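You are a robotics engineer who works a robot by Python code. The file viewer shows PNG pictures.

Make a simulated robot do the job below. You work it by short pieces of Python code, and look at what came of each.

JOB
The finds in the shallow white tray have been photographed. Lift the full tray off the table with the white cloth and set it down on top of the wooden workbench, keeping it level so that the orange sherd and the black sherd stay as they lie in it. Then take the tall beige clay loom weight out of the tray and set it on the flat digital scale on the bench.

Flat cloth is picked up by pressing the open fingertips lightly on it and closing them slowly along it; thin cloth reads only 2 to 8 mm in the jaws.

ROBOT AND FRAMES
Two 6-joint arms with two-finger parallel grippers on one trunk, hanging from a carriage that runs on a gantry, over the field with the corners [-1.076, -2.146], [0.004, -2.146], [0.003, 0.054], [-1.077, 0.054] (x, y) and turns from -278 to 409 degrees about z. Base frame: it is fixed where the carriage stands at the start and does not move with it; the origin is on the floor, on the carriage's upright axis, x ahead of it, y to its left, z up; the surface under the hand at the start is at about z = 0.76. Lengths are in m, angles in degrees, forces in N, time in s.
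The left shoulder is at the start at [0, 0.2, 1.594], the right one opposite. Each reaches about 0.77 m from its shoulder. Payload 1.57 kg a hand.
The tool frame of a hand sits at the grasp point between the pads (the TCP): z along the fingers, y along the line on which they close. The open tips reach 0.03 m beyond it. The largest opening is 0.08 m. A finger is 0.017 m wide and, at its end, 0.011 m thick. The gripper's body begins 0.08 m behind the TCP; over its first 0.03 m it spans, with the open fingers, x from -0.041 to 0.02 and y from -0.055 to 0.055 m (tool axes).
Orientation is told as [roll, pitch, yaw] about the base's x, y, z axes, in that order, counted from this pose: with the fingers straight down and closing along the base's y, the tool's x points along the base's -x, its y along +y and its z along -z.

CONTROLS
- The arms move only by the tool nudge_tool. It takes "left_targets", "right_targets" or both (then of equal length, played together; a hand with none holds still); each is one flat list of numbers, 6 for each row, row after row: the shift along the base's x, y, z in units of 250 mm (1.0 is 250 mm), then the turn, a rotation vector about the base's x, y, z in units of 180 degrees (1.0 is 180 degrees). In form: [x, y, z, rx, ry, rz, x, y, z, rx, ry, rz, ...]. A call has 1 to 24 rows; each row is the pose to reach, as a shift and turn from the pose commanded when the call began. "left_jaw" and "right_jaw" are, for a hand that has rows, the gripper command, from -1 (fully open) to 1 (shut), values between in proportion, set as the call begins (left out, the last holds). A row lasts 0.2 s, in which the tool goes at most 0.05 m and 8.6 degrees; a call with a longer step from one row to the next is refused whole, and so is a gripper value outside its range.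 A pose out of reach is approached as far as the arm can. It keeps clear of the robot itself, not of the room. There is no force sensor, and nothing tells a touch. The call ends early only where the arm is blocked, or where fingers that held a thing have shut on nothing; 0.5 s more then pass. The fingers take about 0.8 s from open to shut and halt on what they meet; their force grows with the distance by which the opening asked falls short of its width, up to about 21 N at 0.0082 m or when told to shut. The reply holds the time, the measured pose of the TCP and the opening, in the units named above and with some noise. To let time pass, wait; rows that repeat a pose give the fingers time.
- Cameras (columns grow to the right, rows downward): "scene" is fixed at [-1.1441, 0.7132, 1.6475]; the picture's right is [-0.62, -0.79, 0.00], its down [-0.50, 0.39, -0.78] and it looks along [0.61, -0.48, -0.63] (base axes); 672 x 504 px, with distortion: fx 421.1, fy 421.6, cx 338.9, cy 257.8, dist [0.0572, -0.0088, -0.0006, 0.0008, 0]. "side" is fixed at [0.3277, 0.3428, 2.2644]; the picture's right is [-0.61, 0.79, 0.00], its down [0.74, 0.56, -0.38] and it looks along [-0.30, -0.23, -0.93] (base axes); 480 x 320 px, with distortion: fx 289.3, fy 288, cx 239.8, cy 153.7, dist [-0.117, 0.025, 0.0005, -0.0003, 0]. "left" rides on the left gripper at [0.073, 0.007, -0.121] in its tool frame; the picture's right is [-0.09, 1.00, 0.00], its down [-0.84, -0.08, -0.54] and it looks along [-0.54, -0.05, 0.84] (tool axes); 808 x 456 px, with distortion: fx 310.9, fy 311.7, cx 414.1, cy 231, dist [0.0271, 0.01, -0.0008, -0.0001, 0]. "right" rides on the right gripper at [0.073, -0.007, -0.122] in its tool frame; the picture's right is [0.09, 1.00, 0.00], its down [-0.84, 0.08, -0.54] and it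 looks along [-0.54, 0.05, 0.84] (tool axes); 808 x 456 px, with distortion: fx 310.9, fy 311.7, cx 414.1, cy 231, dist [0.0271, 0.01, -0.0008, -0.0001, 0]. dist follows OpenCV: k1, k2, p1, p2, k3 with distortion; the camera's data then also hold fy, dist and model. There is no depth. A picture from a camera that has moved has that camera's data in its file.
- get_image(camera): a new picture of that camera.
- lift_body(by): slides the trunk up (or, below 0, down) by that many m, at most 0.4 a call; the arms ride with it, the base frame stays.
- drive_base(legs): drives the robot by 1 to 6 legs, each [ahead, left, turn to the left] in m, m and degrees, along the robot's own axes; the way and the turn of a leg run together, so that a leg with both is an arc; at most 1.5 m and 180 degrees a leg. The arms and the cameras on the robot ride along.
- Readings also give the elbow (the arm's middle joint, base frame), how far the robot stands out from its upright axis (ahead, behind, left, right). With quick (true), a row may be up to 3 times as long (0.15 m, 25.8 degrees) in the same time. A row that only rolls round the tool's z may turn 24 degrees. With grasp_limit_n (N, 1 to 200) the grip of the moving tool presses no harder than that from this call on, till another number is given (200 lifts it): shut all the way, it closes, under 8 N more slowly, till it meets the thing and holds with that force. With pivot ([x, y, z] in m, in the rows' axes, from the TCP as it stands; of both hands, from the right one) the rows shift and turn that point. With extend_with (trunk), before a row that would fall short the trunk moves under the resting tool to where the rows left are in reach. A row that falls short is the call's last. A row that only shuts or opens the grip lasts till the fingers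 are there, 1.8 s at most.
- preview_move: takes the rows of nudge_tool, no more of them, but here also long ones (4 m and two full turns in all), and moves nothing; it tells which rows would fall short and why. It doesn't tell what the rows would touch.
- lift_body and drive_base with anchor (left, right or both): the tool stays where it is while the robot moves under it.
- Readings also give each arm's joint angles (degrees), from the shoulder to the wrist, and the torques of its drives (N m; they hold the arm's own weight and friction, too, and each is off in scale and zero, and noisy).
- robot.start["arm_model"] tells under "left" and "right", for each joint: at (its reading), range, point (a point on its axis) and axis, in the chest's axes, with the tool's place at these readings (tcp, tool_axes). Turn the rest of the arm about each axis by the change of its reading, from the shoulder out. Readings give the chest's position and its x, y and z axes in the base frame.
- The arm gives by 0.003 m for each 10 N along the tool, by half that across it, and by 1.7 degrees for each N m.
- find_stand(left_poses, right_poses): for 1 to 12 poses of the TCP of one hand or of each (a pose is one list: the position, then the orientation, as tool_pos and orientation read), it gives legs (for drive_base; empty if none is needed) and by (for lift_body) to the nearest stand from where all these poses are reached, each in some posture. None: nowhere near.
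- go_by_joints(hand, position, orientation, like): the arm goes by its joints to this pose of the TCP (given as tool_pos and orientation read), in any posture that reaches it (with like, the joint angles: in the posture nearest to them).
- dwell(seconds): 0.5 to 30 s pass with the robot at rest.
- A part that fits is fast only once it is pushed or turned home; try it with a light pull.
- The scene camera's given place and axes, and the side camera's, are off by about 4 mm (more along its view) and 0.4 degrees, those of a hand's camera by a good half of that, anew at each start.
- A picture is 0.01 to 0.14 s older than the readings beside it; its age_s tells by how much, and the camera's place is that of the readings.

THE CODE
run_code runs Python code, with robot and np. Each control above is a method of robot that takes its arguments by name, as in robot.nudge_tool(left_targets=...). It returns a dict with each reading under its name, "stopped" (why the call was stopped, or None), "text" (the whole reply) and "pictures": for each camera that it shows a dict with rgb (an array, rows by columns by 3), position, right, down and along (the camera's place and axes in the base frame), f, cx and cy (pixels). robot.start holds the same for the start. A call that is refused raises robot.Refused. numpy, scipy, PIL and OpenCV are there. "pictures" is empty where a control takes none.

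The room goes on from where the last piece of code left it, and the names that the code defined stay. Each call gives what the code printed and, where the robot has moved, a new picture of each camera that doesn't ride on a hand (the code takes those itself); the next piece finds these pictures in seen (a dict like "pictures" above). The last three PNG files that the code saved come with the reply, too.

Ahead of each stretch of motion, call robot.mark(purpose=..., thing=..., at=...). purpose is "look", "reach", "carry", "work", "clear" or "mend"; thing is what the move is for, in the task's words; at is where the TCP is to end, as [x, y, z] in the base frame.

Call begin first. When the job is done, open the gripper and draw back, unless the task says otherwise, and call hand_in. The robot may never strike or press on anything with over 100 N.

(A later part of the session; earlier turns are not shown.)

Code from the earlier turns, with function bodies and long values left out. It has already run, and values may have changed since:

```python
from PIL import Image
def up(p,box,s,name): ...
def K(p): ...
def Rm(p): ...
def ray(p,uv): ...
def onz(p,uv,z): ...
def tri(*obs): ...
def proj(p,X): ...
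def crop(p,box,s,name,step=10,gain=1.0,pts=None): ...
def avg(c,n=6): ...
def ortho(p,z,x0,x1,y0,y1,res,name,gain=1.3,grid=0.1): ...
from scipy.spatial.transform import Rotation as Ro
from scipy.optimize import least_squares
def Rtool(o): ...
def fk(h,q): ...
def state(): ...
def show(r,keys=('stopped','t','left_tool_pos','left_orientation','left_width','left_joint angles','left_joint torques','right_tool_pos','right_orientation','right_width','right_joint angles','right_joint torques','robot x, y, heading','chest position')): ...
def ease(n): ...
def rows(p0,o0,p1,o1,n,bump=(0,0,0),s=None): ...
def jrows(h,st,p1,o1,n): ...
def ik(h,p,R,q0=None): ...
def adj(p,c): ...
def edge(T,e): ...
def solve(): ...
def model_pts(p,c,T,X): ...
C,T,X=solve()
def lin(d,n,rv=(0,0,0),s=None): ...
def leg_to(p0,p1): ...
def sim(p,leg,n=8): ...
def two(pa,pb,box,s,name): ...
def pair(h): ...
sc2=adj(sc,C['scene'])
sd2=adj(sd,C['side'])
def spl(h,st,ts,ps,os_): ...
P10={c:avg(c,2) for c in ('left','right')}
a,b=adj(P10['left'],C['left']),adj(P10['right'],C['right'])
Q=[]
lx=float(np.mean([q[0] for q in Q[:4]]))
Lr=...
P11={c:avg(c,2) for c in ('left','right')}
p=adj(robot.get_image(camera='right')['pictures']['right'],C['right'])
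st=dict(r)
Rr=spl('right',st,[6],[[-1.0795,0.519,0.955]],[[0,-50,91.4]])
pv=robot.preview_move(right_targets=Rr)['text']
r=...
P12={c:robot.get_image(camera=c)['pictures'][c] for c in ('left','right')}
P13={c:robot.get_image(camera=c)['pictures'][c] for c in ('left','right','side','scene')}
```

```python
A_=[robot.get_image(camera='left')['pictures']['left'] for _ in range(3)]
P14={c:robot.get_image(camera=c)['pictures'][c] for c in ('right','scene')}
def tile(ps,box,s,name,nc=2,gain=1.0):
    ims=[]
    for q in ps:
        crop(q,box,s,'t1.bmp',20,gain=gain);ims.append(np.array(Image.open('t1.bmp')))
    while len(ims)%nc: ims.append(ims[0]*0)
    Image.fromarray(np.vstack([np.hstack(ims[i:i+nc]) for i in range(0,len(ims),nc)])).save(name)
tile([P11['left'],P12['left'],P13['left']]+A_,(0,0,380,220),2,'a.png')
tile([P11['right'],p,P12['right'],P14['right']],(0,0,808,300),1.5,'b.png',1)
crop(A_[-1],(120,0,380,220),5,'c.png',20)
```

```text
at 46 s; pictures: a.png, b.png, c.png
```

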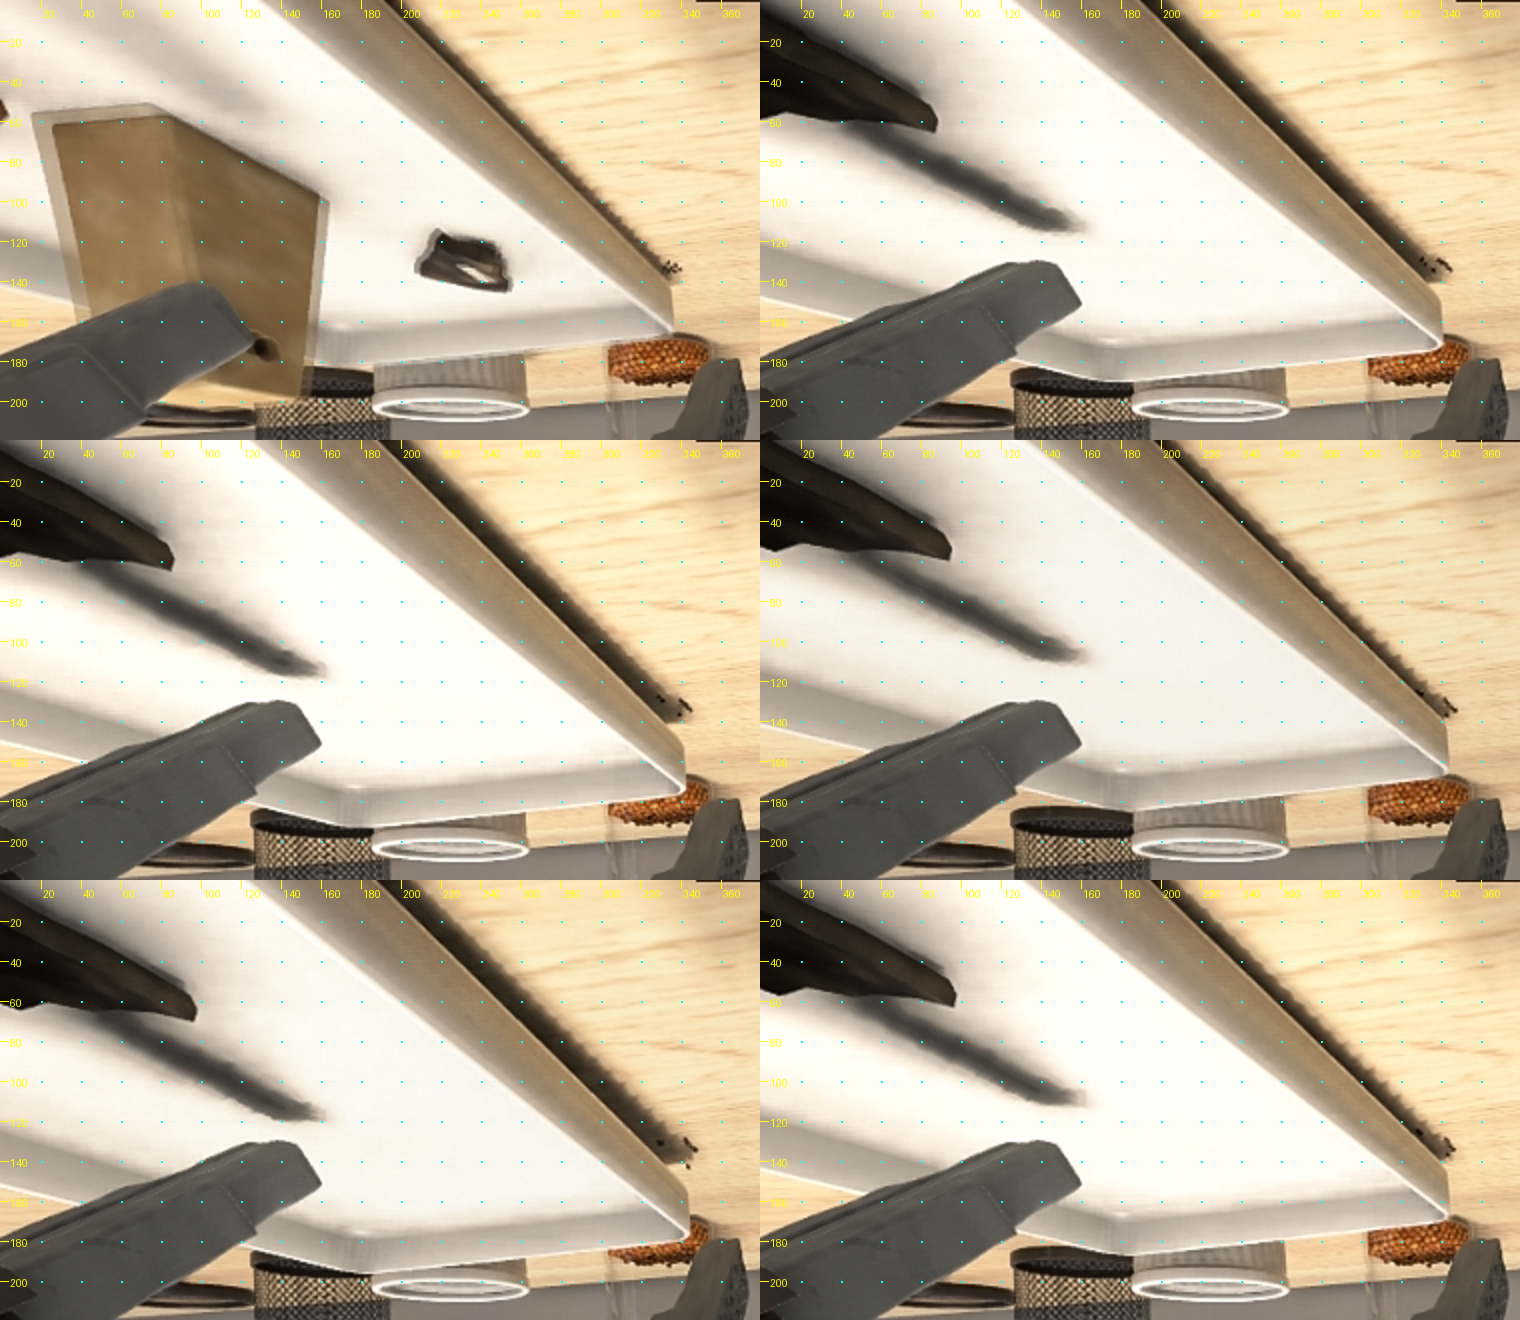

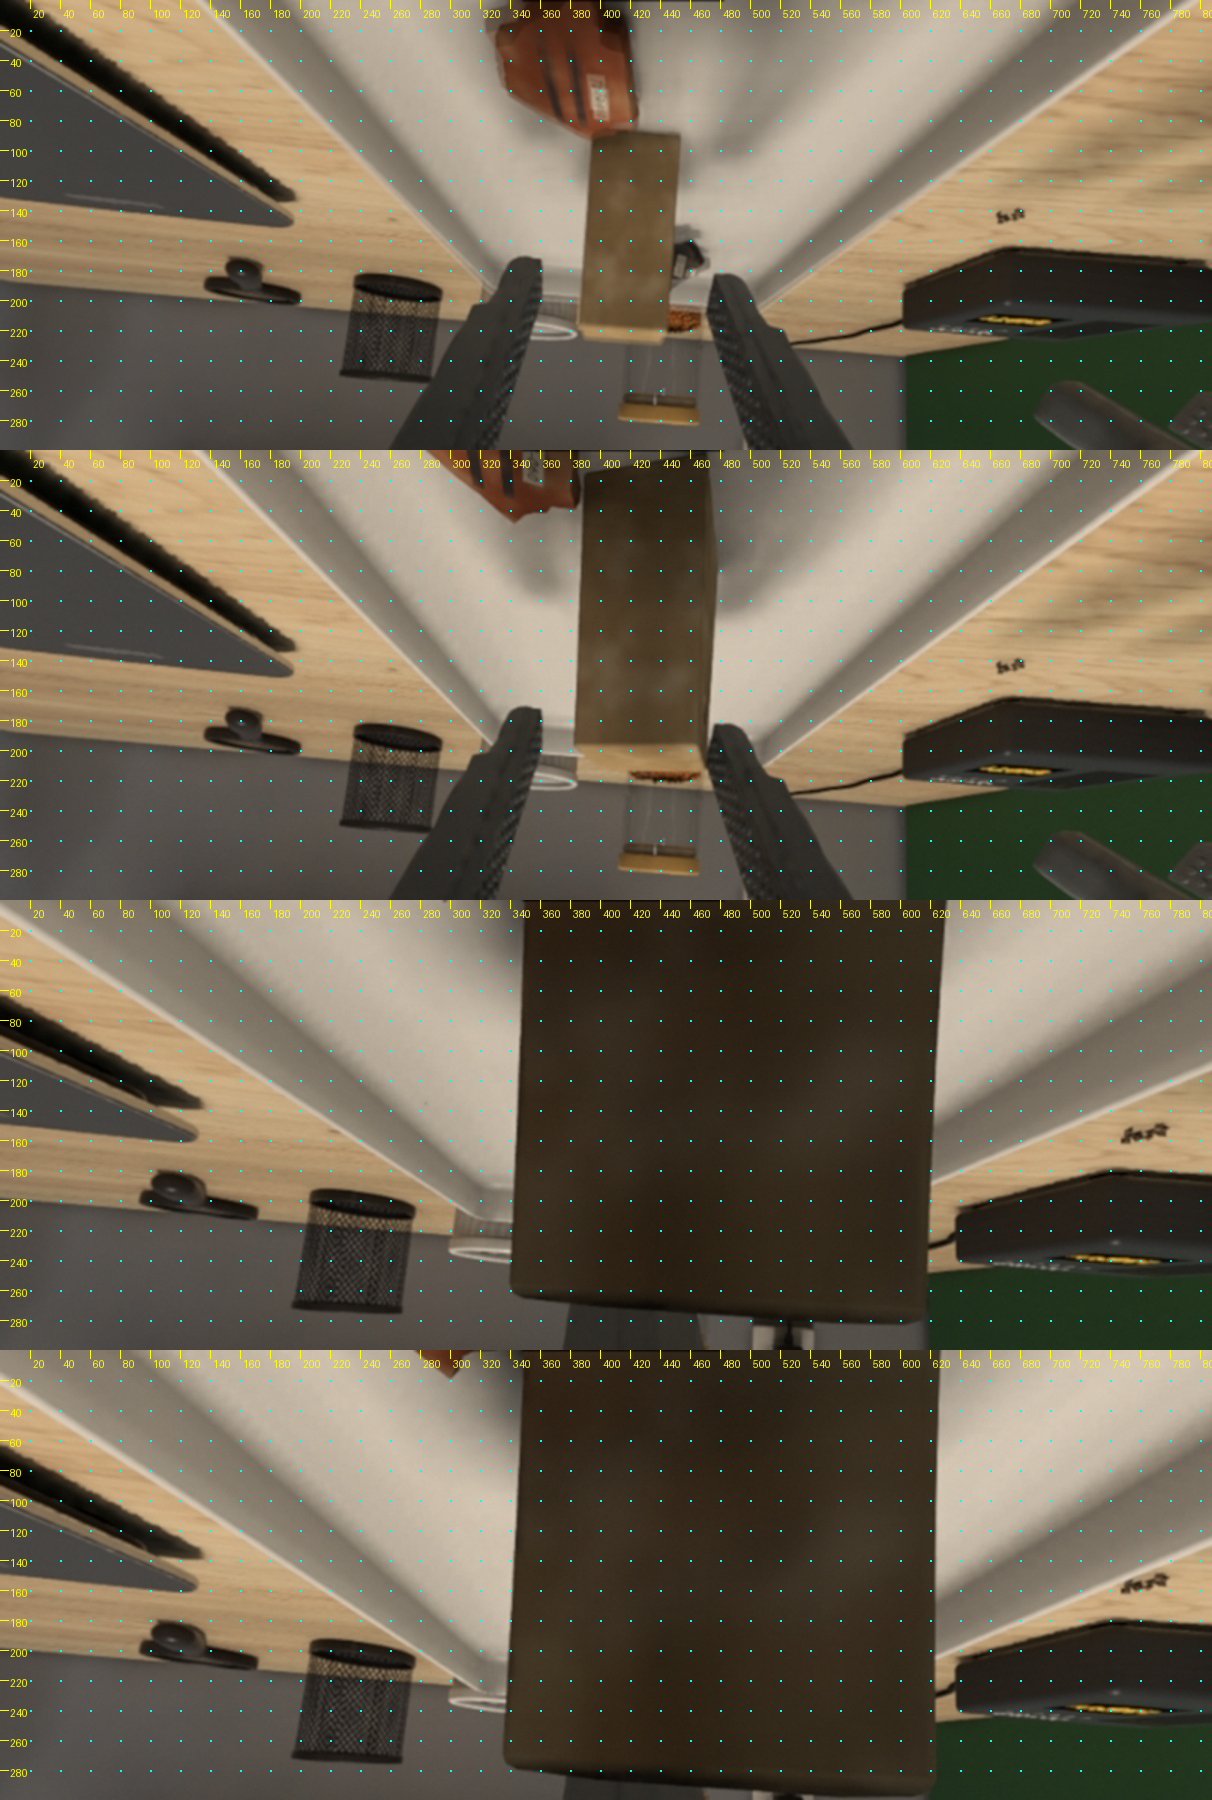

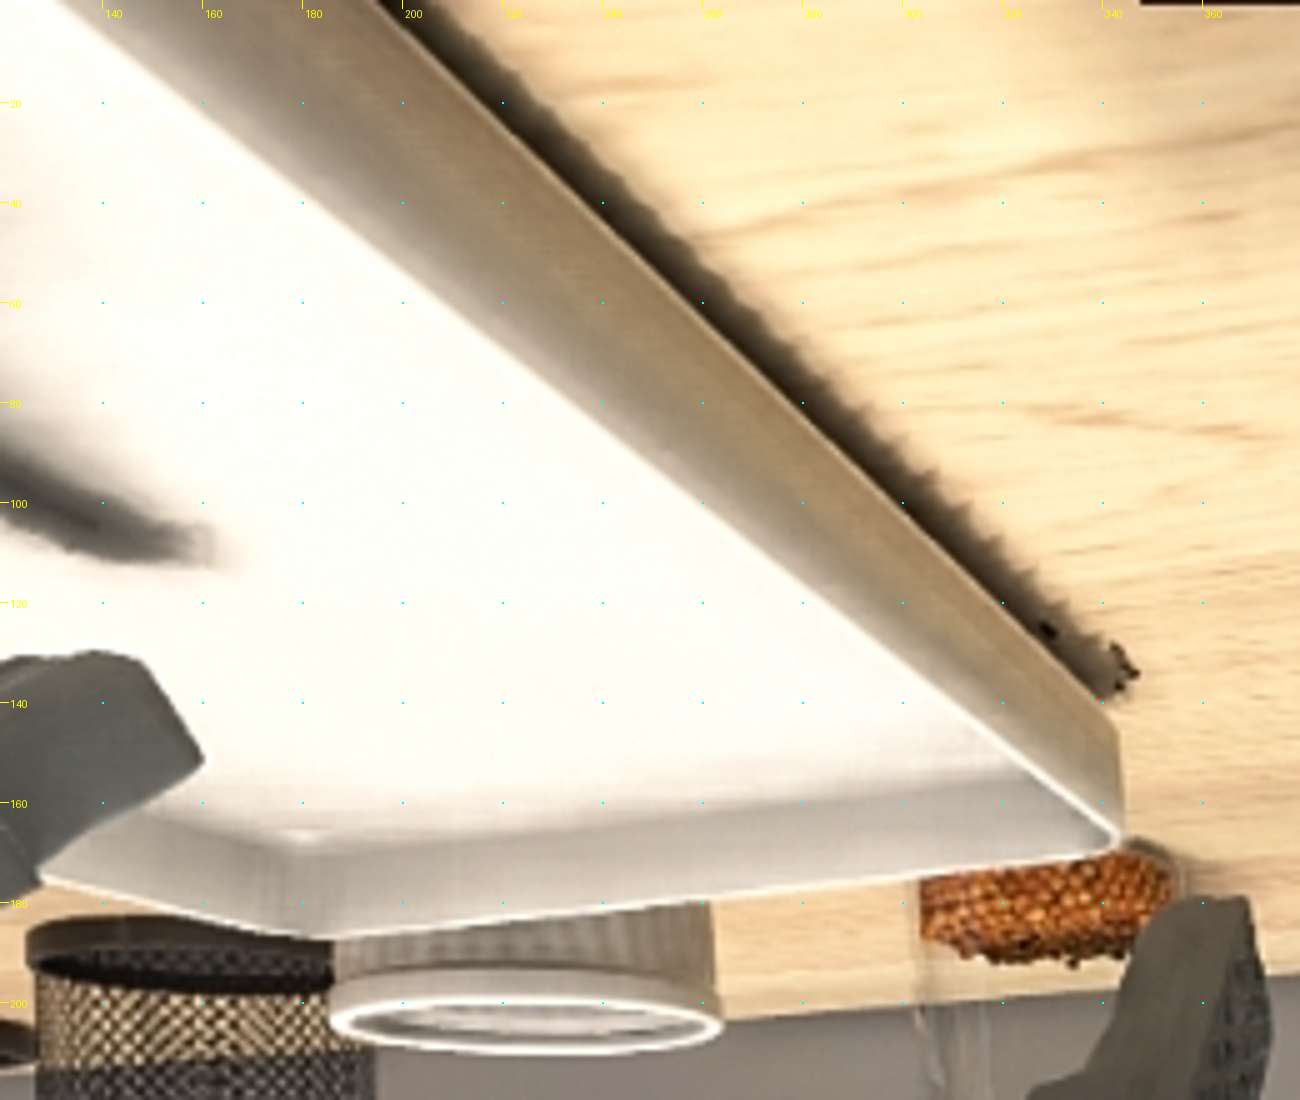

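```python
from scipy.optimize import differential_evolution
Lc=adj(A_[0],C['left']);Rc=adj(P12['right'],C['right'])
print('left rim',[onz(Lc,uv,0.926) for uv in((133,0),(343,165))],'far right',onz(Lc,(178,184),0.926))
print('right rim',[onz(Rc,uv,0.927) for uv in((0,14),(302,208))])
print('near right',[onz(sc2,uv,0.925) for uv in((427,471),(401,500),(447,490))])
print('orange',[onz(sd2,uv,0.912) for uv in((386.3,74),(389,78.7),(394,78),(390.5,75.7))],'black',onz(sd2,(400,75),0.908),'loom',[onz(sd2,uv,0.904) for uv in((390,72),(396.5,76))])
print('crumbs',[onz(sd2,uv,0.90) for uv in((421.6,95.8),(430.4,80),(420.3,63),(403,53))])
def planar(sh,w,zt):
    d=w-sh;rr=np.hypot(d[0],d[1]);az=np.arctan2(d[1],d[0]);D=np.hypot(rr,d[2]);l1,l2=0.3048,0.2374
    c=(D*D-l1*l1-l2*l2)/(2*l1*l2)
    e=np.arccos(np.clip(c,-1,1));u=np.arctan2(rr,-d[2])-np.arctan2(l2*np.sin(e),l1+l2*np.cos(e));f=u+e+np.radians(8.1)
    ax=np.array([np.sin(f)*np.cos(az),np.sin(f)*np.sin(az),-np.cos(f)])
    return D,np.degrees(np.arccos(ax@zt))
def margin(c,hd,s,pL,pR,b,dz):
    u=np.array([np.cos(np.radians(hd)),np.sin(np.radians(hd)),0]);v=np.array([-u[1],u[0],0]);bv=np.array([-np.sin(np.radians(b[2])),np.cos(np.radians(b[2])),0]);m=[]
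    for sg,pp in((1,pL),(-1,pR)):
        zt=u*np.sin(np.radians(pp))-np.array([0,0,np.cos(np.radians(pp))])
        w=np.r_[c,0]+u*(-0.043+sg*s)+v*sg*0.0985-zt*0.247
        D,g=planar(np.array([b[0],b[1],dz])+sg*0.1996*bv,w,zt);m+=[55-g,(0.538-D)*1000]
    return min(m)
for th in(70,76,82,90):
    cy=0.36+0.14*np.cos(np.radians(th))+0.1*np.sin(np.radians(th))
    for s in(0,0.035,0.07):
        f=lambda x:-min(margin([-1.075,cy],90+th,s,x[0],x[1],x[2:5],x[5]),margin([-1.083,0.523],93,s,x[0],x[1],[-1.068,-0.0107,90.7],x[6]))
        o=differential_evolution(f,[(20,50),(20,50),(-1.07,-0.5),(-0.1,0.048),(90,170),(0.3,0.65),(0.4,0.65)],seed=0,maxiter=120,popsize=10,tol=1e-3,polish=False)
        print(th,s,round(-o.fun,1),o.x)
```

```text
left rim [array([-1.1764,  0.4375,  0.926 ]), array([-1.1903,  0.6678,  0.926 ])] far right [-0.9824  0.6931  0.926 ]
right rim [array([-0.9745,  0.4559,  0.927 ]), array([-0.981 ,  0.6761,  0.927 ])]
near right [array([-0.9743,  0.3941,  0.925 ]), array([-0.9793,  0.4595,  0.925 ]), array([-1.0136,  0.3906,  0.925 ])]
orange [array([-1.0362,  0.3994,  0.912 ]), array([-1.015 ,  0.4272,  0.912 ]), array([-1.0399,  0.4496,  0.912 ]), array([-1.0415,  0.4253,  0.912 ])] black [-1.0895  0.4706  0.908 ] loom [array([-1.0734,  0.4117,  0.904 ]), array([-1.0722,  0.4565,  0.904 ])]
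crumbs [array([-1.0436,  0.6398,  0.9   ]), array([-1.1913,  0.6414,  0.9   ]), array([-1.2742,  0.5393,  0.9   ]), array([-1.2746,  0.4169,  0.9   ])]
70 0 2.6 [ 49.9323  49.7326  -0.5921   0.0479 141.6889   0.4113   0.5394]
70 0.035 3.5 [ 49.928   49.6371  -0.5945   0.0473 133.0191   0.4167   0.5464]
70 0.07 4.9 [ 49.9034  49.2346  -0.6061   0.048  124.3916   0.432    0.4919]
76 0 -1.4 [ 49.6858  47.7255  -0.5883   0.0479 143.7581   0.4007   0.5919]
76 0.035 -0.3 [ 49.9987  48.8919  -0.5713   0.0479 136.6108   0.3874   0.4899]
76 0.07 1.0 [ 49.975   49.7377  -0.5871   0.0478 128.1369   0.41     0.5296]
82 0 -4.2 [ 49.8135  45.4394  -0.5604   0.0473 147.4203   0.3513   0.4448]
82 0.035 -3.7 [ 49.4723  49.7666  -0.5968   0.0478 137.9557   0.4057   0.5248]
82 0.07 -2.4 [ 49.9377  49.2881  -0.5819   0.0478 131.5765   0.3976   0.4882]
90 0 -10.6 [ 20.2344  39.3819  -0.7668   0.0478 138.0047   0.5235   0.5389]
90 0.035 -9.2 [ 27.962   41.0313  -0.7091   0.0479 136.6727   0.4971   0.5209]
90 0.07 -7.0 [ 24.062   36.777   -0.7535   0.048  130.8777   0.5259   0.5063]
at 46 s; pictures: none, as the robot has not moved
```

```python
def marg1(c,hd,sg,uo,pp,b,dz):
    u=np.array([np.cos(np.radians(hd)),np.sin(np.radians(hd)),0]);v=np.array([-u[1],u[0],0]);bv=np.array([-np.sin(np.radians(b[2])),np.cos(np.radians(b[2])),0])
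    zt=u*np.sin(np.radians(pp))-np.array([0,0,np.cos(np.radians(pp))])
    w=np.r_[c,0]+u*uo+v*sg*0.0985-zt*0.247
    D,g=planar(np.array([b[0],b[1],dz])+sg*0.1996*bv,w,zt);return [55-g,(0.538-D)*1000]
def allm(x,th,s):
    m=[]
    for sg,pp in((1,x[0]),(-1,x[1])):
        m+=marg1([-1.078,0.44],90+th,sg,-0.043+sg*s,pp,x[2:5],x[5])+marg1([-1.08,0.528],92.5,sg,-0.043+sg*s,pp,[-1.068,-0.0107,90.7],0.492)
    return m+marg1([-1.075,0.468],178,-1,-0.043-s,x[1],x[2:5],x[5])
for th in(55,62,70,78):
    for s in(0,0.035,0.07):
        o=differential_evolution(lambda x:-min(allm(x,th,s)),[(20,50),(20,50),(-1.07,-0.5),(-0.1,0.048),(90,180),(0.3,0.65)],seed=0,maxiter=150,popsize=12,tol=1e-3,polish=False)
        print(th,s,round(-o.fun,1),o.x,np.round(allm(o.x,th,s),0))
for th in(78,84,90):
    for s in(0,0.035):
        o=differential_evolution(lambda x:-min(allm(x,th,s)[:-2]),[(20,50),(20,50),(-1.07,-0.5),(-0.1,0.048),(90,180),(0.3,0.65)],seed=0,maxiter=150,popsize=12,tol=1e-3,polish=False)
        print('air only',th,s,round(-o.fun,1),o.x)
```

```text
55 0 6.7 [ 48.2972  49.9985  -0.6365   0.048  157.2752   0.4707] [21.  7. 10. 76. 11. 96. 15. 72.  7.  7.]
55 0.035 5.4 [ 49.9761  49.9854  -0.6297   0.048  148.4694   0.46  ] [ 23.   6.  16.  52.   8. 102.  12.  95.   5.   5.]
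55 0.07 3.8 [ 49.8491  49.9971  -0.6275   0.048  140.1349   0.4531] [ 23.   4.  22.  27.   6. 110.  10. 116.   4.   4.]
62 0 6.7 [ 49.2621  49.9997  -0.6378   0.0479 156.8633   0.4702] [16.  7. 12. 76. 11. 87. 15. 72.  7.  7.]
62 0.035 5.4 [ 49.5695  49.9983  -0.6288   0.048  148.4352   0.459 ] [16.  5. 16. 52.  9. 94. 12. 95.  5.  5.]
62 0.07 3.9 [ 49.8513  49.987   -0.6237   0.048  140.4907   0.4513] [ 17.   4.  22.  27.   7. 101.  10. 116.   4.   4.]
70 0 6.4 [ 49.6809  49.9841  -0.6345   0.048  155.2203   0.4604] [ 7.  6. 12. 76.  8. 72. 15. 72.  6.  6.]
70 0.035 5.2 [ 49.1164  49.9978  -0.6279   0.048  147.4988   0.4539] [ 7.  5. 15. 52.  7. 78. 12. 95.  5.  5.]
70 0.07 3.8 [ 49.718   49.9986  -0.6187   0.048  140.2239   0.4453] [  9.   4.  21.  27.   4.  84.  10. 116.   4.   4.]
78 0 0.6 [ 49.9974  49.6943  -0.5778   0.048  155.2381   0.4057] [ 1.  1. 13. 76.  2. 47. 14. 72.  8.  1.]
78 0.035 1.2 [ 49.9543  49.8739  -0.5831   0.0479 147.3446   0.4103] [ 1.  1. 16. 52.  1. 52. 12. 95.  6.  1.]
78 0.07 2.0 [ 49.9994  49.9811  -0.6178   0.048  139.1361   0.442 ] [  2.   2.  22.  27.   2.  57.  10. 116.   5.   2.]
air only 78 0 1.8 [ 49.961   49.1254  -0.5561   0.0478 148.1985   0.4221]
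air only 78 0.035 2.9 [ 49.9956  49.8476  -0.5624   0.0479 139.5603   0.4332]
air only 84 0 -3.0 [ 49.9355  49.893   -0.5492   0.0479 149.4625   0.3927]
air only 84 0.035 -2.0 [ 49.8462  49.987   -0.5624   0.048  141.4454   0.4136]
air only 90 0 -8.6 [ 33.3335  46.1671  -0.6547   0.048  145.2826   0.4751]
air only 90 0.035 -6.4 [ 29.8796  40.5742  -0.6948   0.048  138.2528   0.5081]
at 46 s; pictures: none, as the robot has not moved
```

```python
import io,contextlib
def qspl(*a):
    with contextlib.redirect_stdout(io.StringIO()): return spl(*a)
robot.mark(purpose='mend',thing='shallow white tray',at=[-0.978,0.473,0.935])
Rr=qspl('right',r,[2,5,7],[[-1.066,0.519,0.970],[-0.992,0.505,0.973],[-0.978,0.473,0.970]],[[0,-50,91.4],[0,-49.5,92],[0,-49,92.7]])
Lr=qspl('left',r,[7],[[-1.176,0.464,0.970]],[[0,-49,92.7]])
pv=robot.preview_move(left_targets=Lr,right_targets=Rr)['text'];print(pv)
if 'every row is in reach' in pv:
    r=robot.nudge_tool(left_targets=Lr,right_targets=Rr,right_jaw=0.0,left_jaw=0.0,grasp_limit_n=200);show(r)
def snap(cs=('left','right')): return {c:robot.get_image(camera=c)['pictures'][c] for c in cs}
P15=snap();P16=snap()
Image.fromarray(np.vstack([P16['left']['rgb'],P16['right']['rgb']])).save('h.png')
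tile([P15['left'],P16['left'],P15['right'],P16['right']],(330,0,510,230),4,'a.png')
```

```text
every row is in reach
stopped None
t 48.1
left_tool_pos [-1.1757, 0.466, 0.9703]
left_orientation [-0.2, -49.4, 93.0]
left_width 0.0397
left_joint angles [-18.5, 10.1, 0.0, 83.9, -20.8, -48.5, 28.1]
left_joint torques [0.01, 8.05, -0.14, 4.46, -0.21, 0.75, -0.04]
right_tool_pos [-0.9774, 0.4717, 0.9709]
right_orientation [0.0, -49.1, 92.7]
right_width 0.0399
right_joint angles [-17.4, 11.0, 0.0, 83.0, -15.7, -47.0, 20.9]
right_joint torques [0.07, 8.0, -0.2, 4.77, -0.3, 0.66, 0.0]
robot x, y, heading [-1.0675, -0.0083, 90.7]
chest position [-1.0684, -0.0106, 1.4271]
at 49 s; pictures: scene, side, h.png, a.png
```

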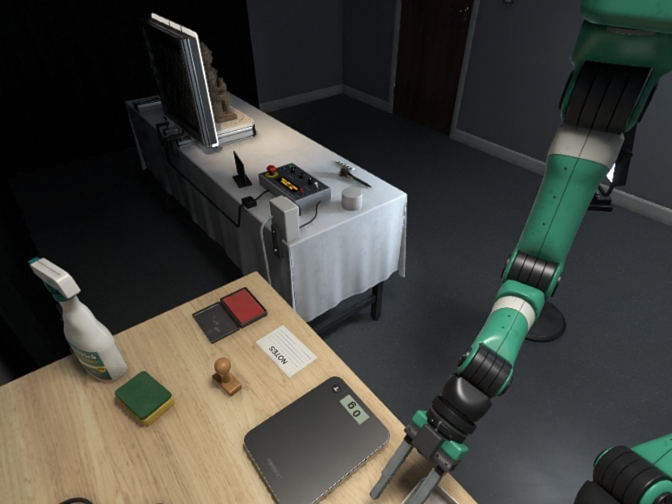

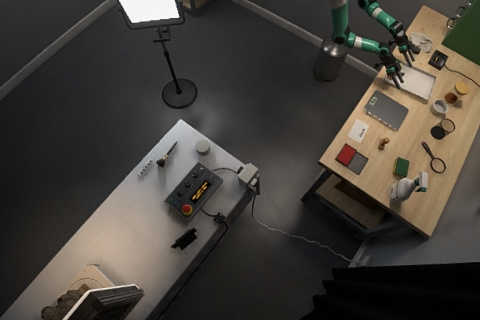

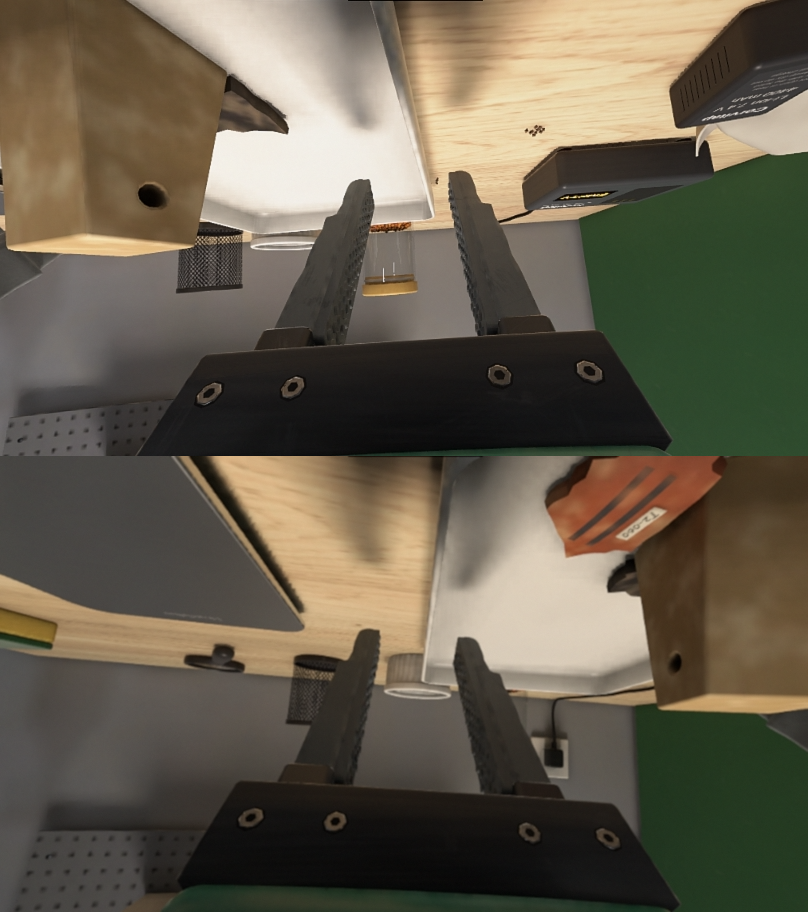

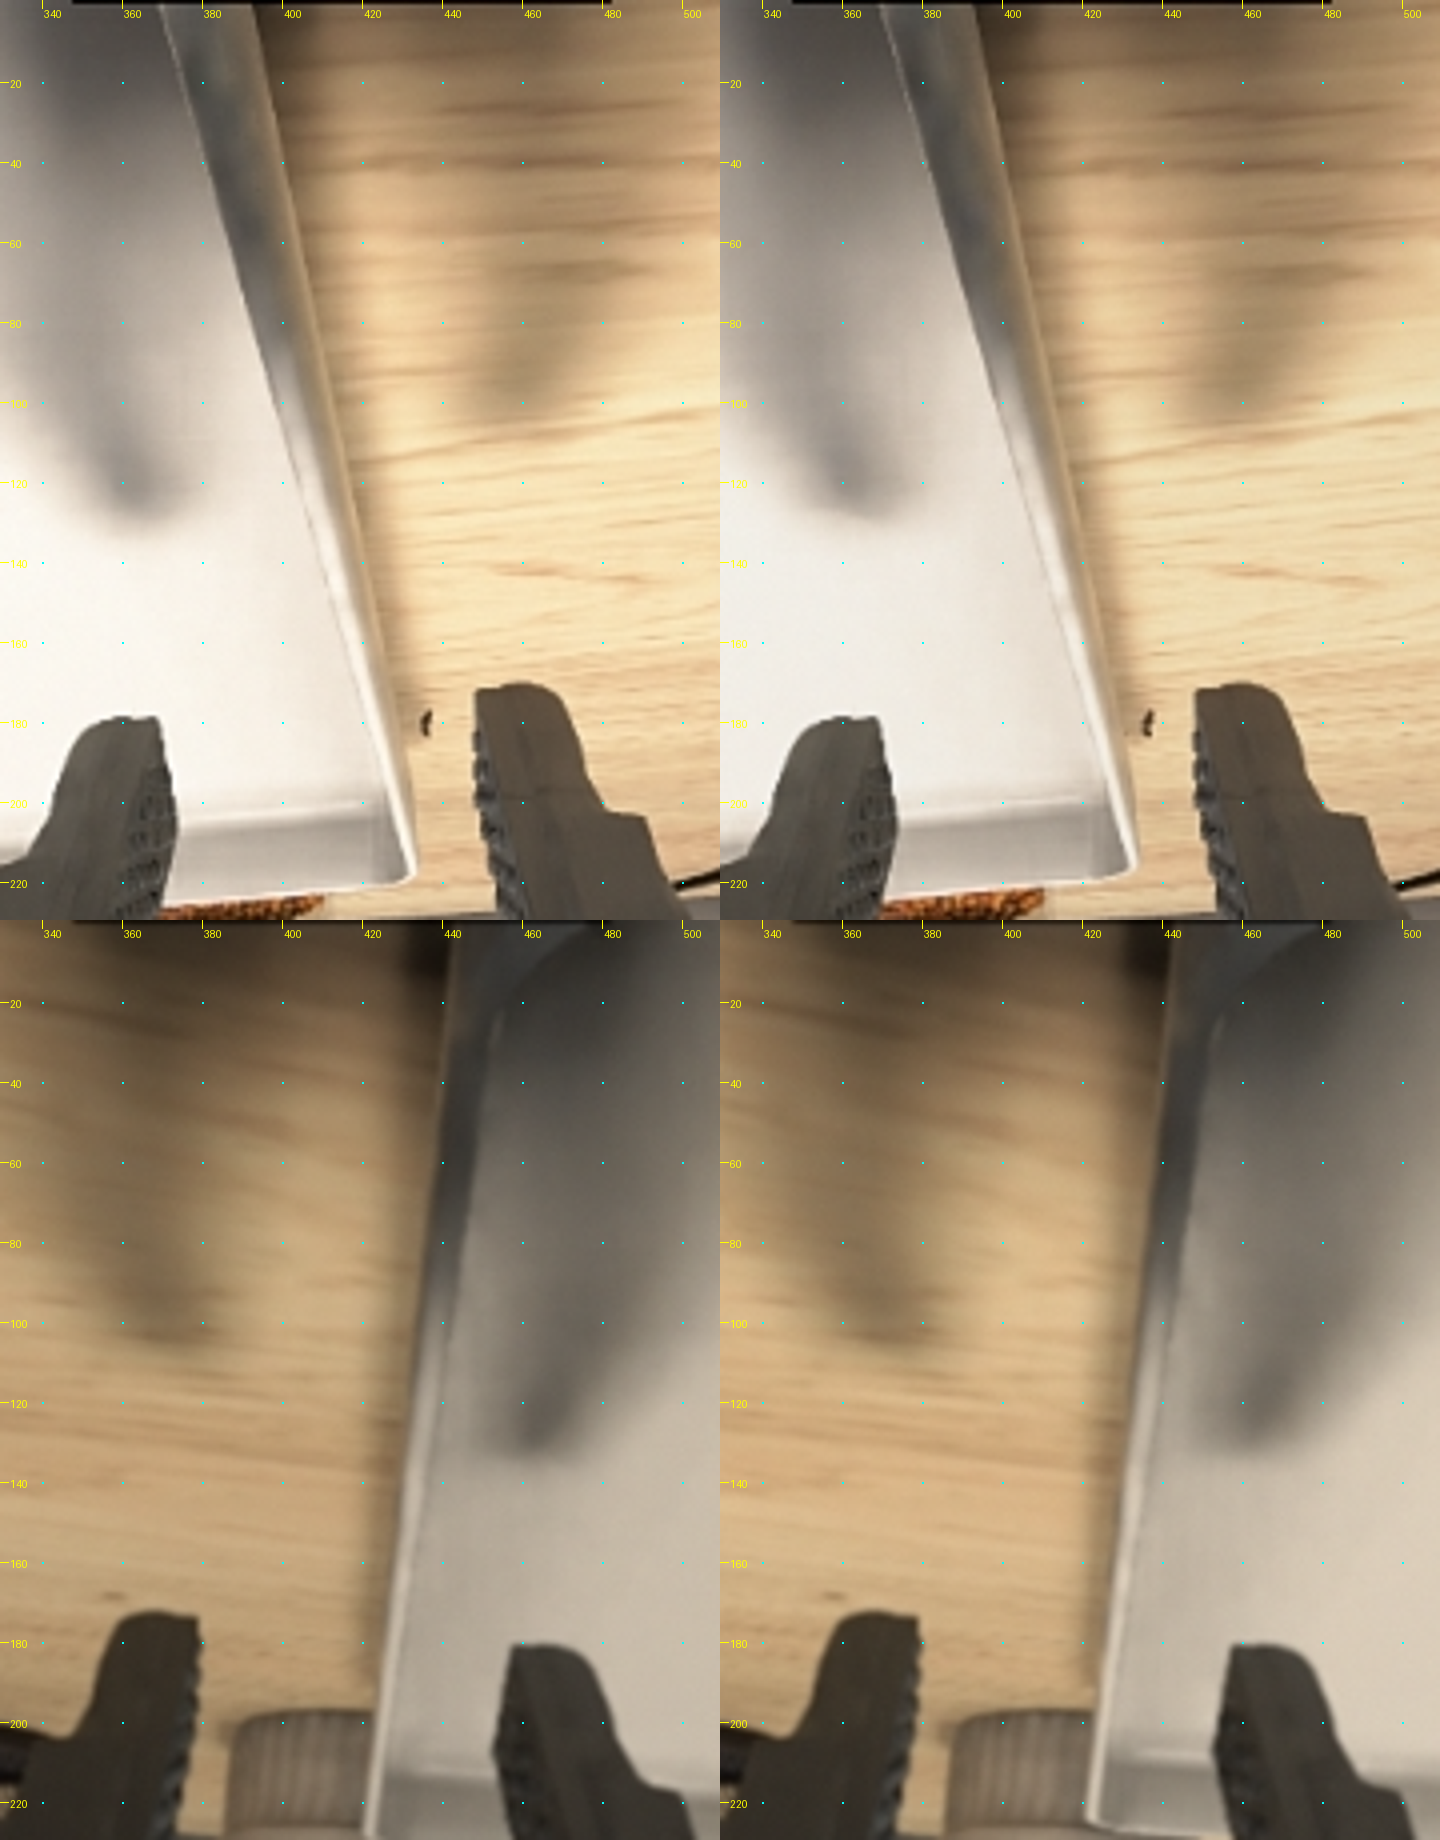

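```python
Lc=adj(P16['left'],C['left']);Rc=adj(P16['right'],C['right'])
l0,l1=onz(Lc,(377,20),0.927),onz(Lc,(428.5,200),0.935);r0,r1=onz(Rc,(444,20),0.927),onz(Rc,(425.3,200),0.935)
yaw=np.degrees(np.arctan2(*((l1-l0)+(r1-r0))[1::-1]));print(l0,l1,r0,r1,yaw)
u=np.array([np.cos(np.radians(yaw)),np.sin(np.radians(yaw)),0]);v=np.array([-u[1],u[0],0])
print('spacing',(l0-r0)@v,(l1-r1)@v)
mid=(l0+r0)/2;mid=mid+u*(0.469-mid[1])/u[1];mid[2]=0.936;print(mid)
print('loom',tri((Lc,(76,232)),(Rc,(808,240))),tri((Lc,(7,249)),(Rc,(692,239))))
assert 91<yaw<97 and abs(mid[0]+1.077)<0.008
gL,gR=mid+v*0.0985,mid-v*0.0985
st=dict(r);st['left_tool_pos']=[-1.1758,0.465,0.970];st['right_tool_pos']=[-0.9777,0.4723,0.9704];st['left_orientation']=[-0.1,-49.2,92.85]
Rr=qspl('right',st,[4],[gR],[[0,-49,yaw]]);Lr=qspl('left',st,[4],[gL],[[0,-49,yaw]])
robot.mark(purpose='mend',thing='shallow white tray',at=[float(x) for x in gR])
r=robot.nudge_tool(left_targets=Lr,right_targets=Rr);show(r,('stopped','left_tool_pos','right_tool_pos','left_joint torques','right_joint torques'))
P17=snap()
if r['stopped'] is None:
    r=robot.nudge_tool(left_targets=[0]*6,right_targets=[0]*6,left_jaw=1,right_jaw=1);show(r)
P18=snap()
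Image.fromarray(np.vstack([P18['left']['rgb'],P18['right']['rgb']])).save('h.png')
tile([P17['left'],P17['right']],(330,0,510,260),3,'a.png')
```

```text
[-1.173   0.4003  0.927 ] [-1.1928  0.5752  0.935 ] [-0.9731  0.4071  0.927 ] [-0.9929  0.5726  0.935 ] 96.63249170416853
spacing 0.19933181886776494 0.19832317938588293
[-1.0807  0.469   0.936 ]
loom (array([-1.0845,  0.4138,  0.9766]), [0.0003, 0.0003]) (array([-1.0582,  0.4215,  0.9783]), [0.0003, 0.0003])
stopped None
left_tool_pos [-1.1778, 0.4554, 0.9377]
right_tool_pos [-0.9838, 0.4794, 0.9346]
left_joint torques [-0.09, 8.13, -0.12, 4.54, -0.31, 0.64, -0.05]
right_joint torques [0.3, 8.1, -0.15, 5.13, -0.08, 0.56, -0.06]
stopped None
t 52.2
left_tool_pos [-1.1778, 0.4556, 0.9377]
left_orientation [0.5, -48.8, 96.4]
left_width 0.0027
left_joint angles [-20.6, 10.5, 0.0, 75.5, -29.2, -44.3, 39.9]
left_joint torques [-1.18, 11.53, -0.01, 5.87, -0.23, 1.45, 0.07]
right_tool_pos [-0.9835, 0.4793, 0.9347]
right_orientation [0.5, -48.7, 96.2]
right_width 0.0028
right_joint angles [-15.8, 13.6, 0.0, 70.9, -11.9, -36.7, 16.4]
right_joint torques [-0.66, 8.13, -0.16, 5.33, 0.01, 0.87, -0.11]
robot x, y, heading [-1.0675, -0.0083, 90.7]
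chest position [-1.0684, -0.0109, 1.427]
at 52 s; pictures: scene, side, h.png, a.png
```

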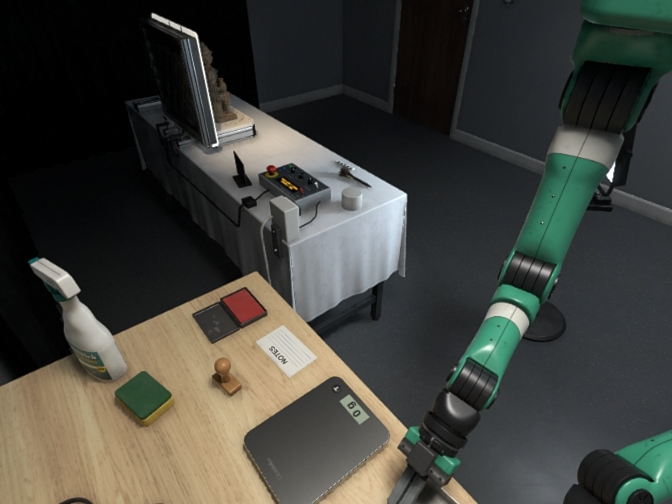

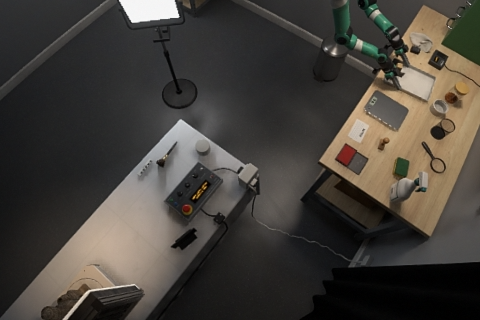

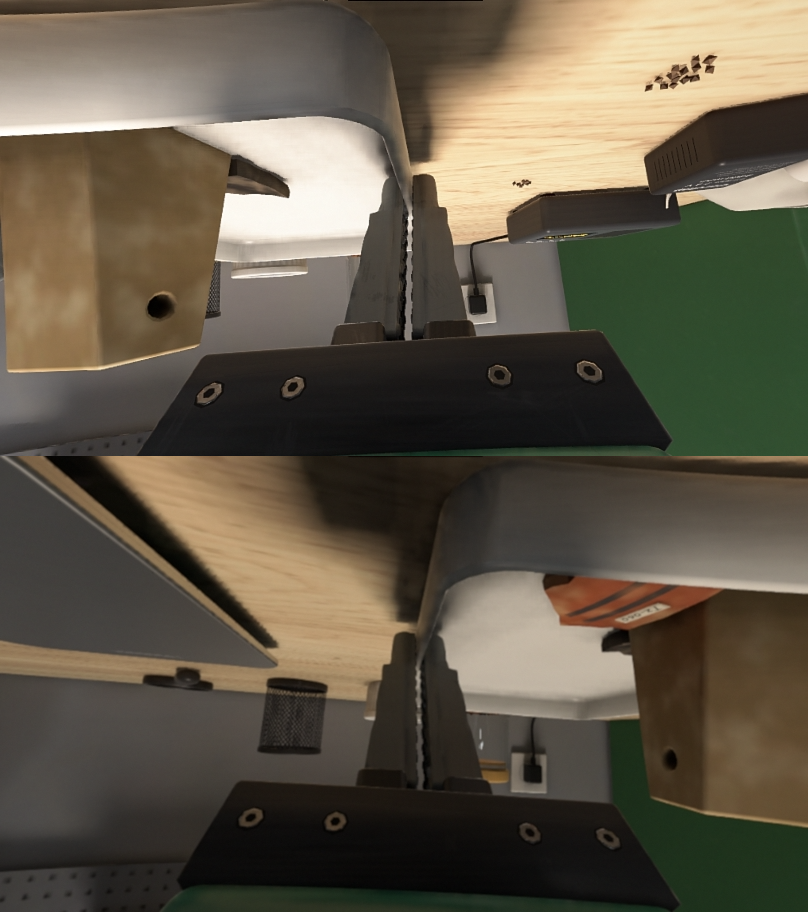

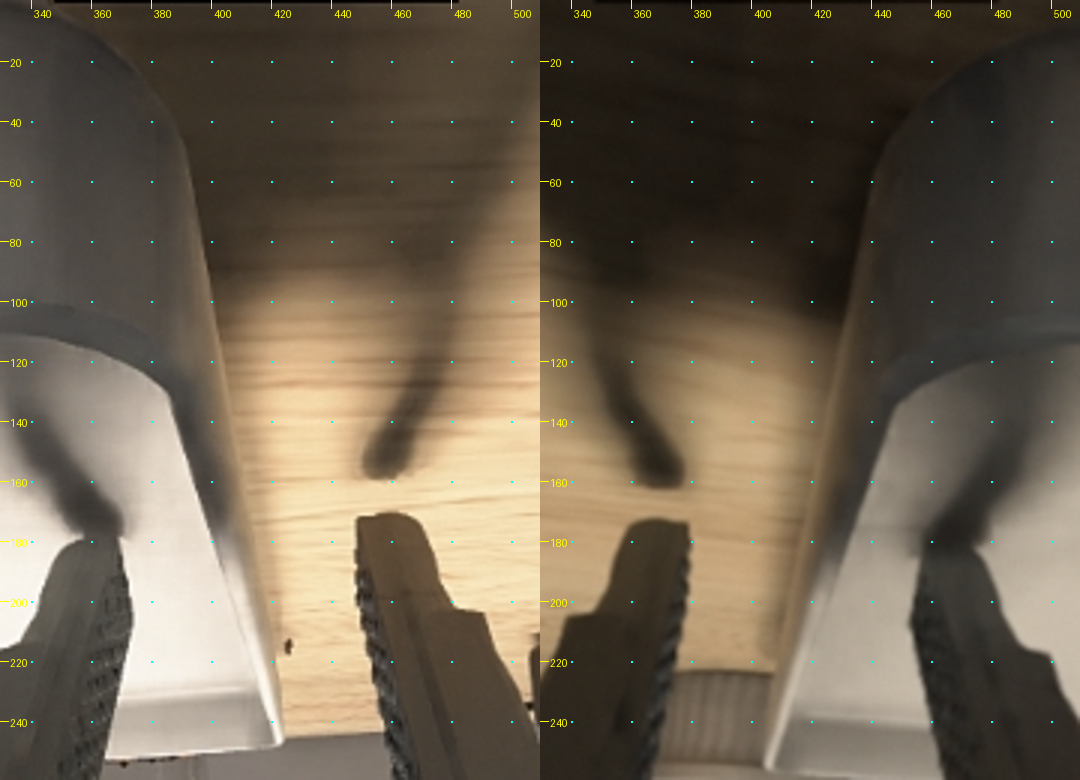

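```python
r18=r
P18={c:avg(c,3) for c in ('left','right')}
crop(P18['left'],(0,0,430,390),3,'a.png',20,gain=1.2);crop(P18['right'],(390,0,808,390),3,'b.png',20,gain=1.6)
```

```text
at 52 s; pictures: a.png, b.png
```

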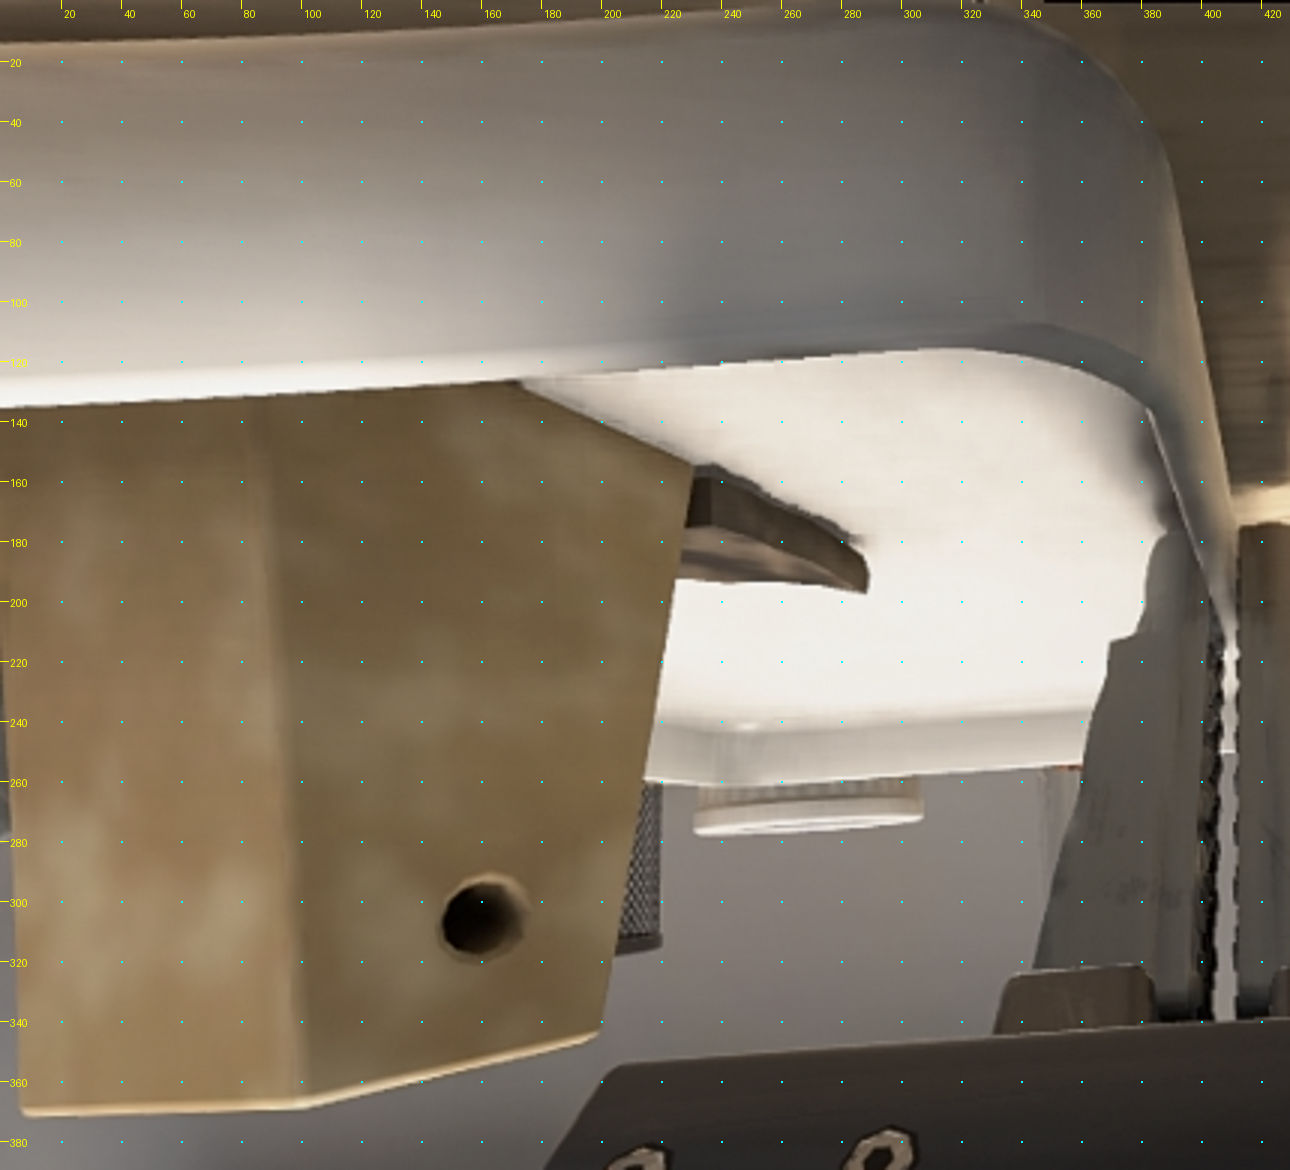

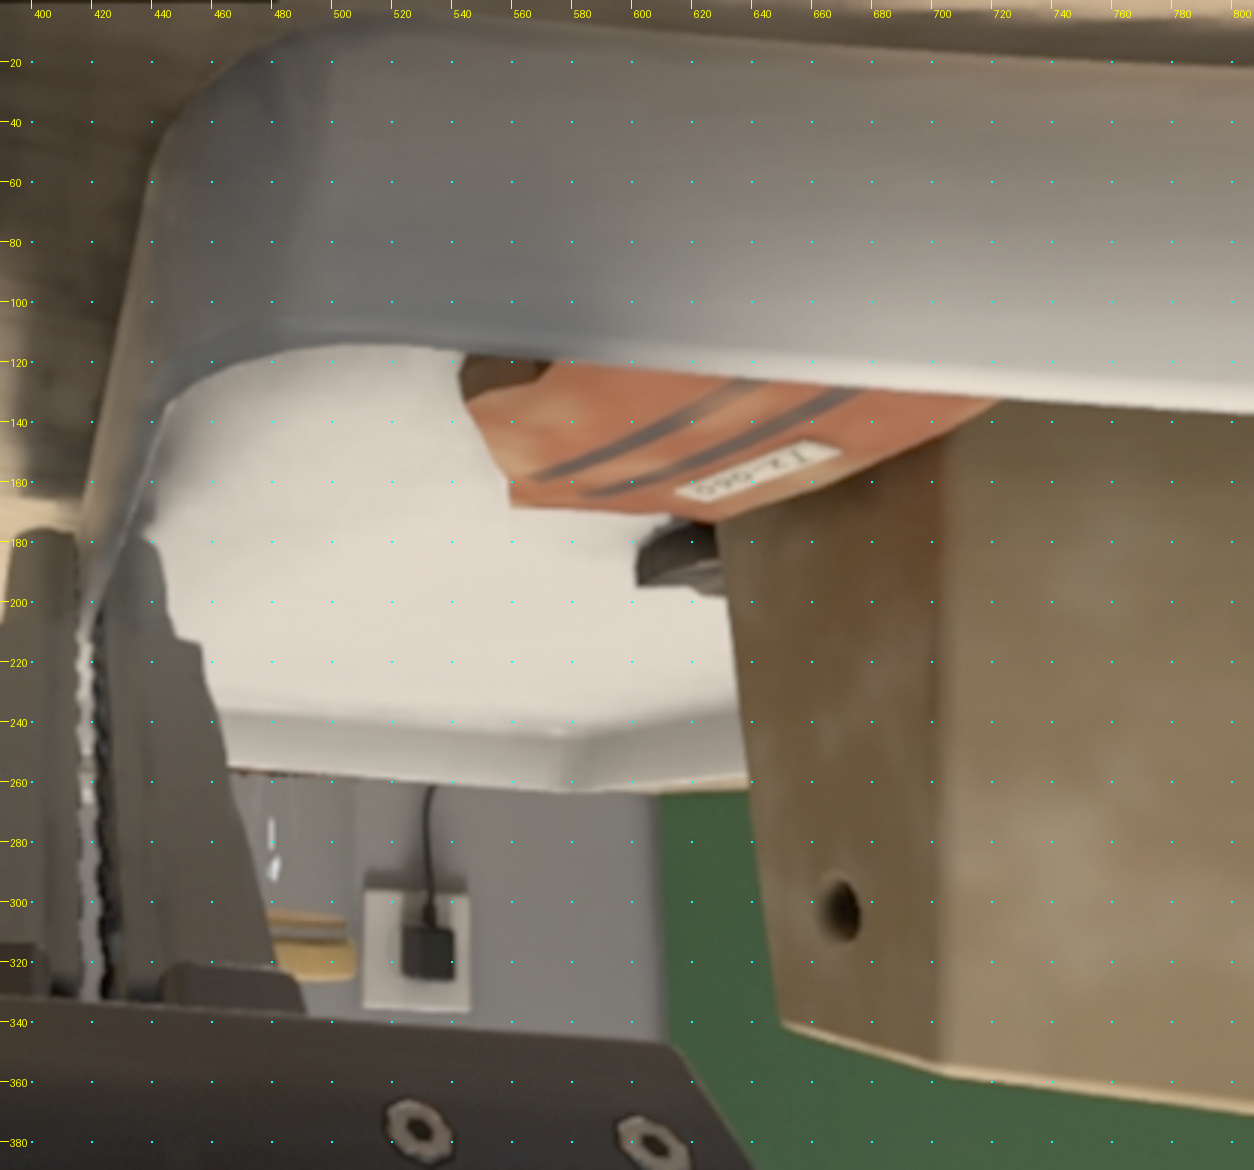

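```python
ED={'near_in':([-0.137,0,0],1),'near_out':([-0.14,0,0],1),'far_out':([0.14,0,0],1),'far_in':([0.137,0,0],1),'near_bot':([-0.14,0,-0.0235],1),'l_out':([0,0.1,0],0),'r_out':([0,-0.1,0],0),'l_mid':([0,0.0985,0],0),'r_mid':([0,-0.0985,0],0),'l_in':([0,0.097,0],0),'r_in':([0,-0.097,0],0)}
def fit_tray(obs,x0,fix=None):
    def f(x):
        R=Ro.from_euler('xyz',x[3:],degrees=True).as_matrix();o=[]
        for cam,uv,e in obs:
            a=x[:3]+R@ED[e][0];d=R[:,ED[e][1]];oo,rr=ray(cam,uv);nn=np.cross(a-oo,d)
            dist=np.linalg.norm(nn);o.append(rr@nn/dist/(0.002+0.0007/dist))
        if fix is not None:o+=[(x[2]-fix)/0.0007,x[3]/0.1,x[4]/0.1]
        return np.array(o)
    s=least_squares(f,x0,x_scale=[.01]*3+[1]*3);print('pose',s.x,'res',s.fun.round(1),'sig',np.sqrt(np.diag(np.linalg.pinv(s.jac.T@s.jac))));return s.x
def tray_now(Pp):
    Lc=adj(Pp['left'],C['left']);Rc=adj(Pp['right'],C['right'])
    return [(Lc,(10,135),'near_in'),(Lc,(260,119.3),'near_in'),(Lc,(20,13.3),'near_bot'),(Lc,(180,6.5),'near_bot'),(Lc,(270,260.3),'far_out'),(Lc,(350,254.3),'far_out'),(Lc,(220,259.7),'r_out'),(Lc,(408.5,225),'l_mid'),(Lc,(390,160),'l_in'),
    (Rc,(560,118),'near_in'),(Rc,(800,137),'near_in'),(Rc,(660,14.5),'near_bot'),(Rc,(790,21.5),'near_bot'),(Rc,(475,255.7),'far_out'),(Rc,(560,262.3),'far_out'),(Rc,(625,259.5),'l_out'),(Rc,(418,225),'r_mid'),(Rc,(437,160),'r_in')]
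T18=fit_tray(tray_now(P18),[-1.087,0.527,0.93,0,0,96.5])
Lc=adj(P18['left'],C['left']);Rc=adj(P18['right'],C['right']);print(Lc['position'],Rc['position'])
```

```text
pose [-1.0879  0.5236  0.9316  0.5677 -1.3372 96.7404] res [ 0.2  0.3 -0.3 -0.3  0.1 -0.2 -0.2  0.4 -1.2  0.   0.2 -0.  -0.   0.2
  0.2  0.2 -0.3  1.1] sig [0.0017 0.0018 0.0009 0.4475 0.324  0.7197]
[-1.173   0.316   0.9638] [-0.9563  0.34    0.9632]
at 52 s; pictures: none, as the robot has not moved
```

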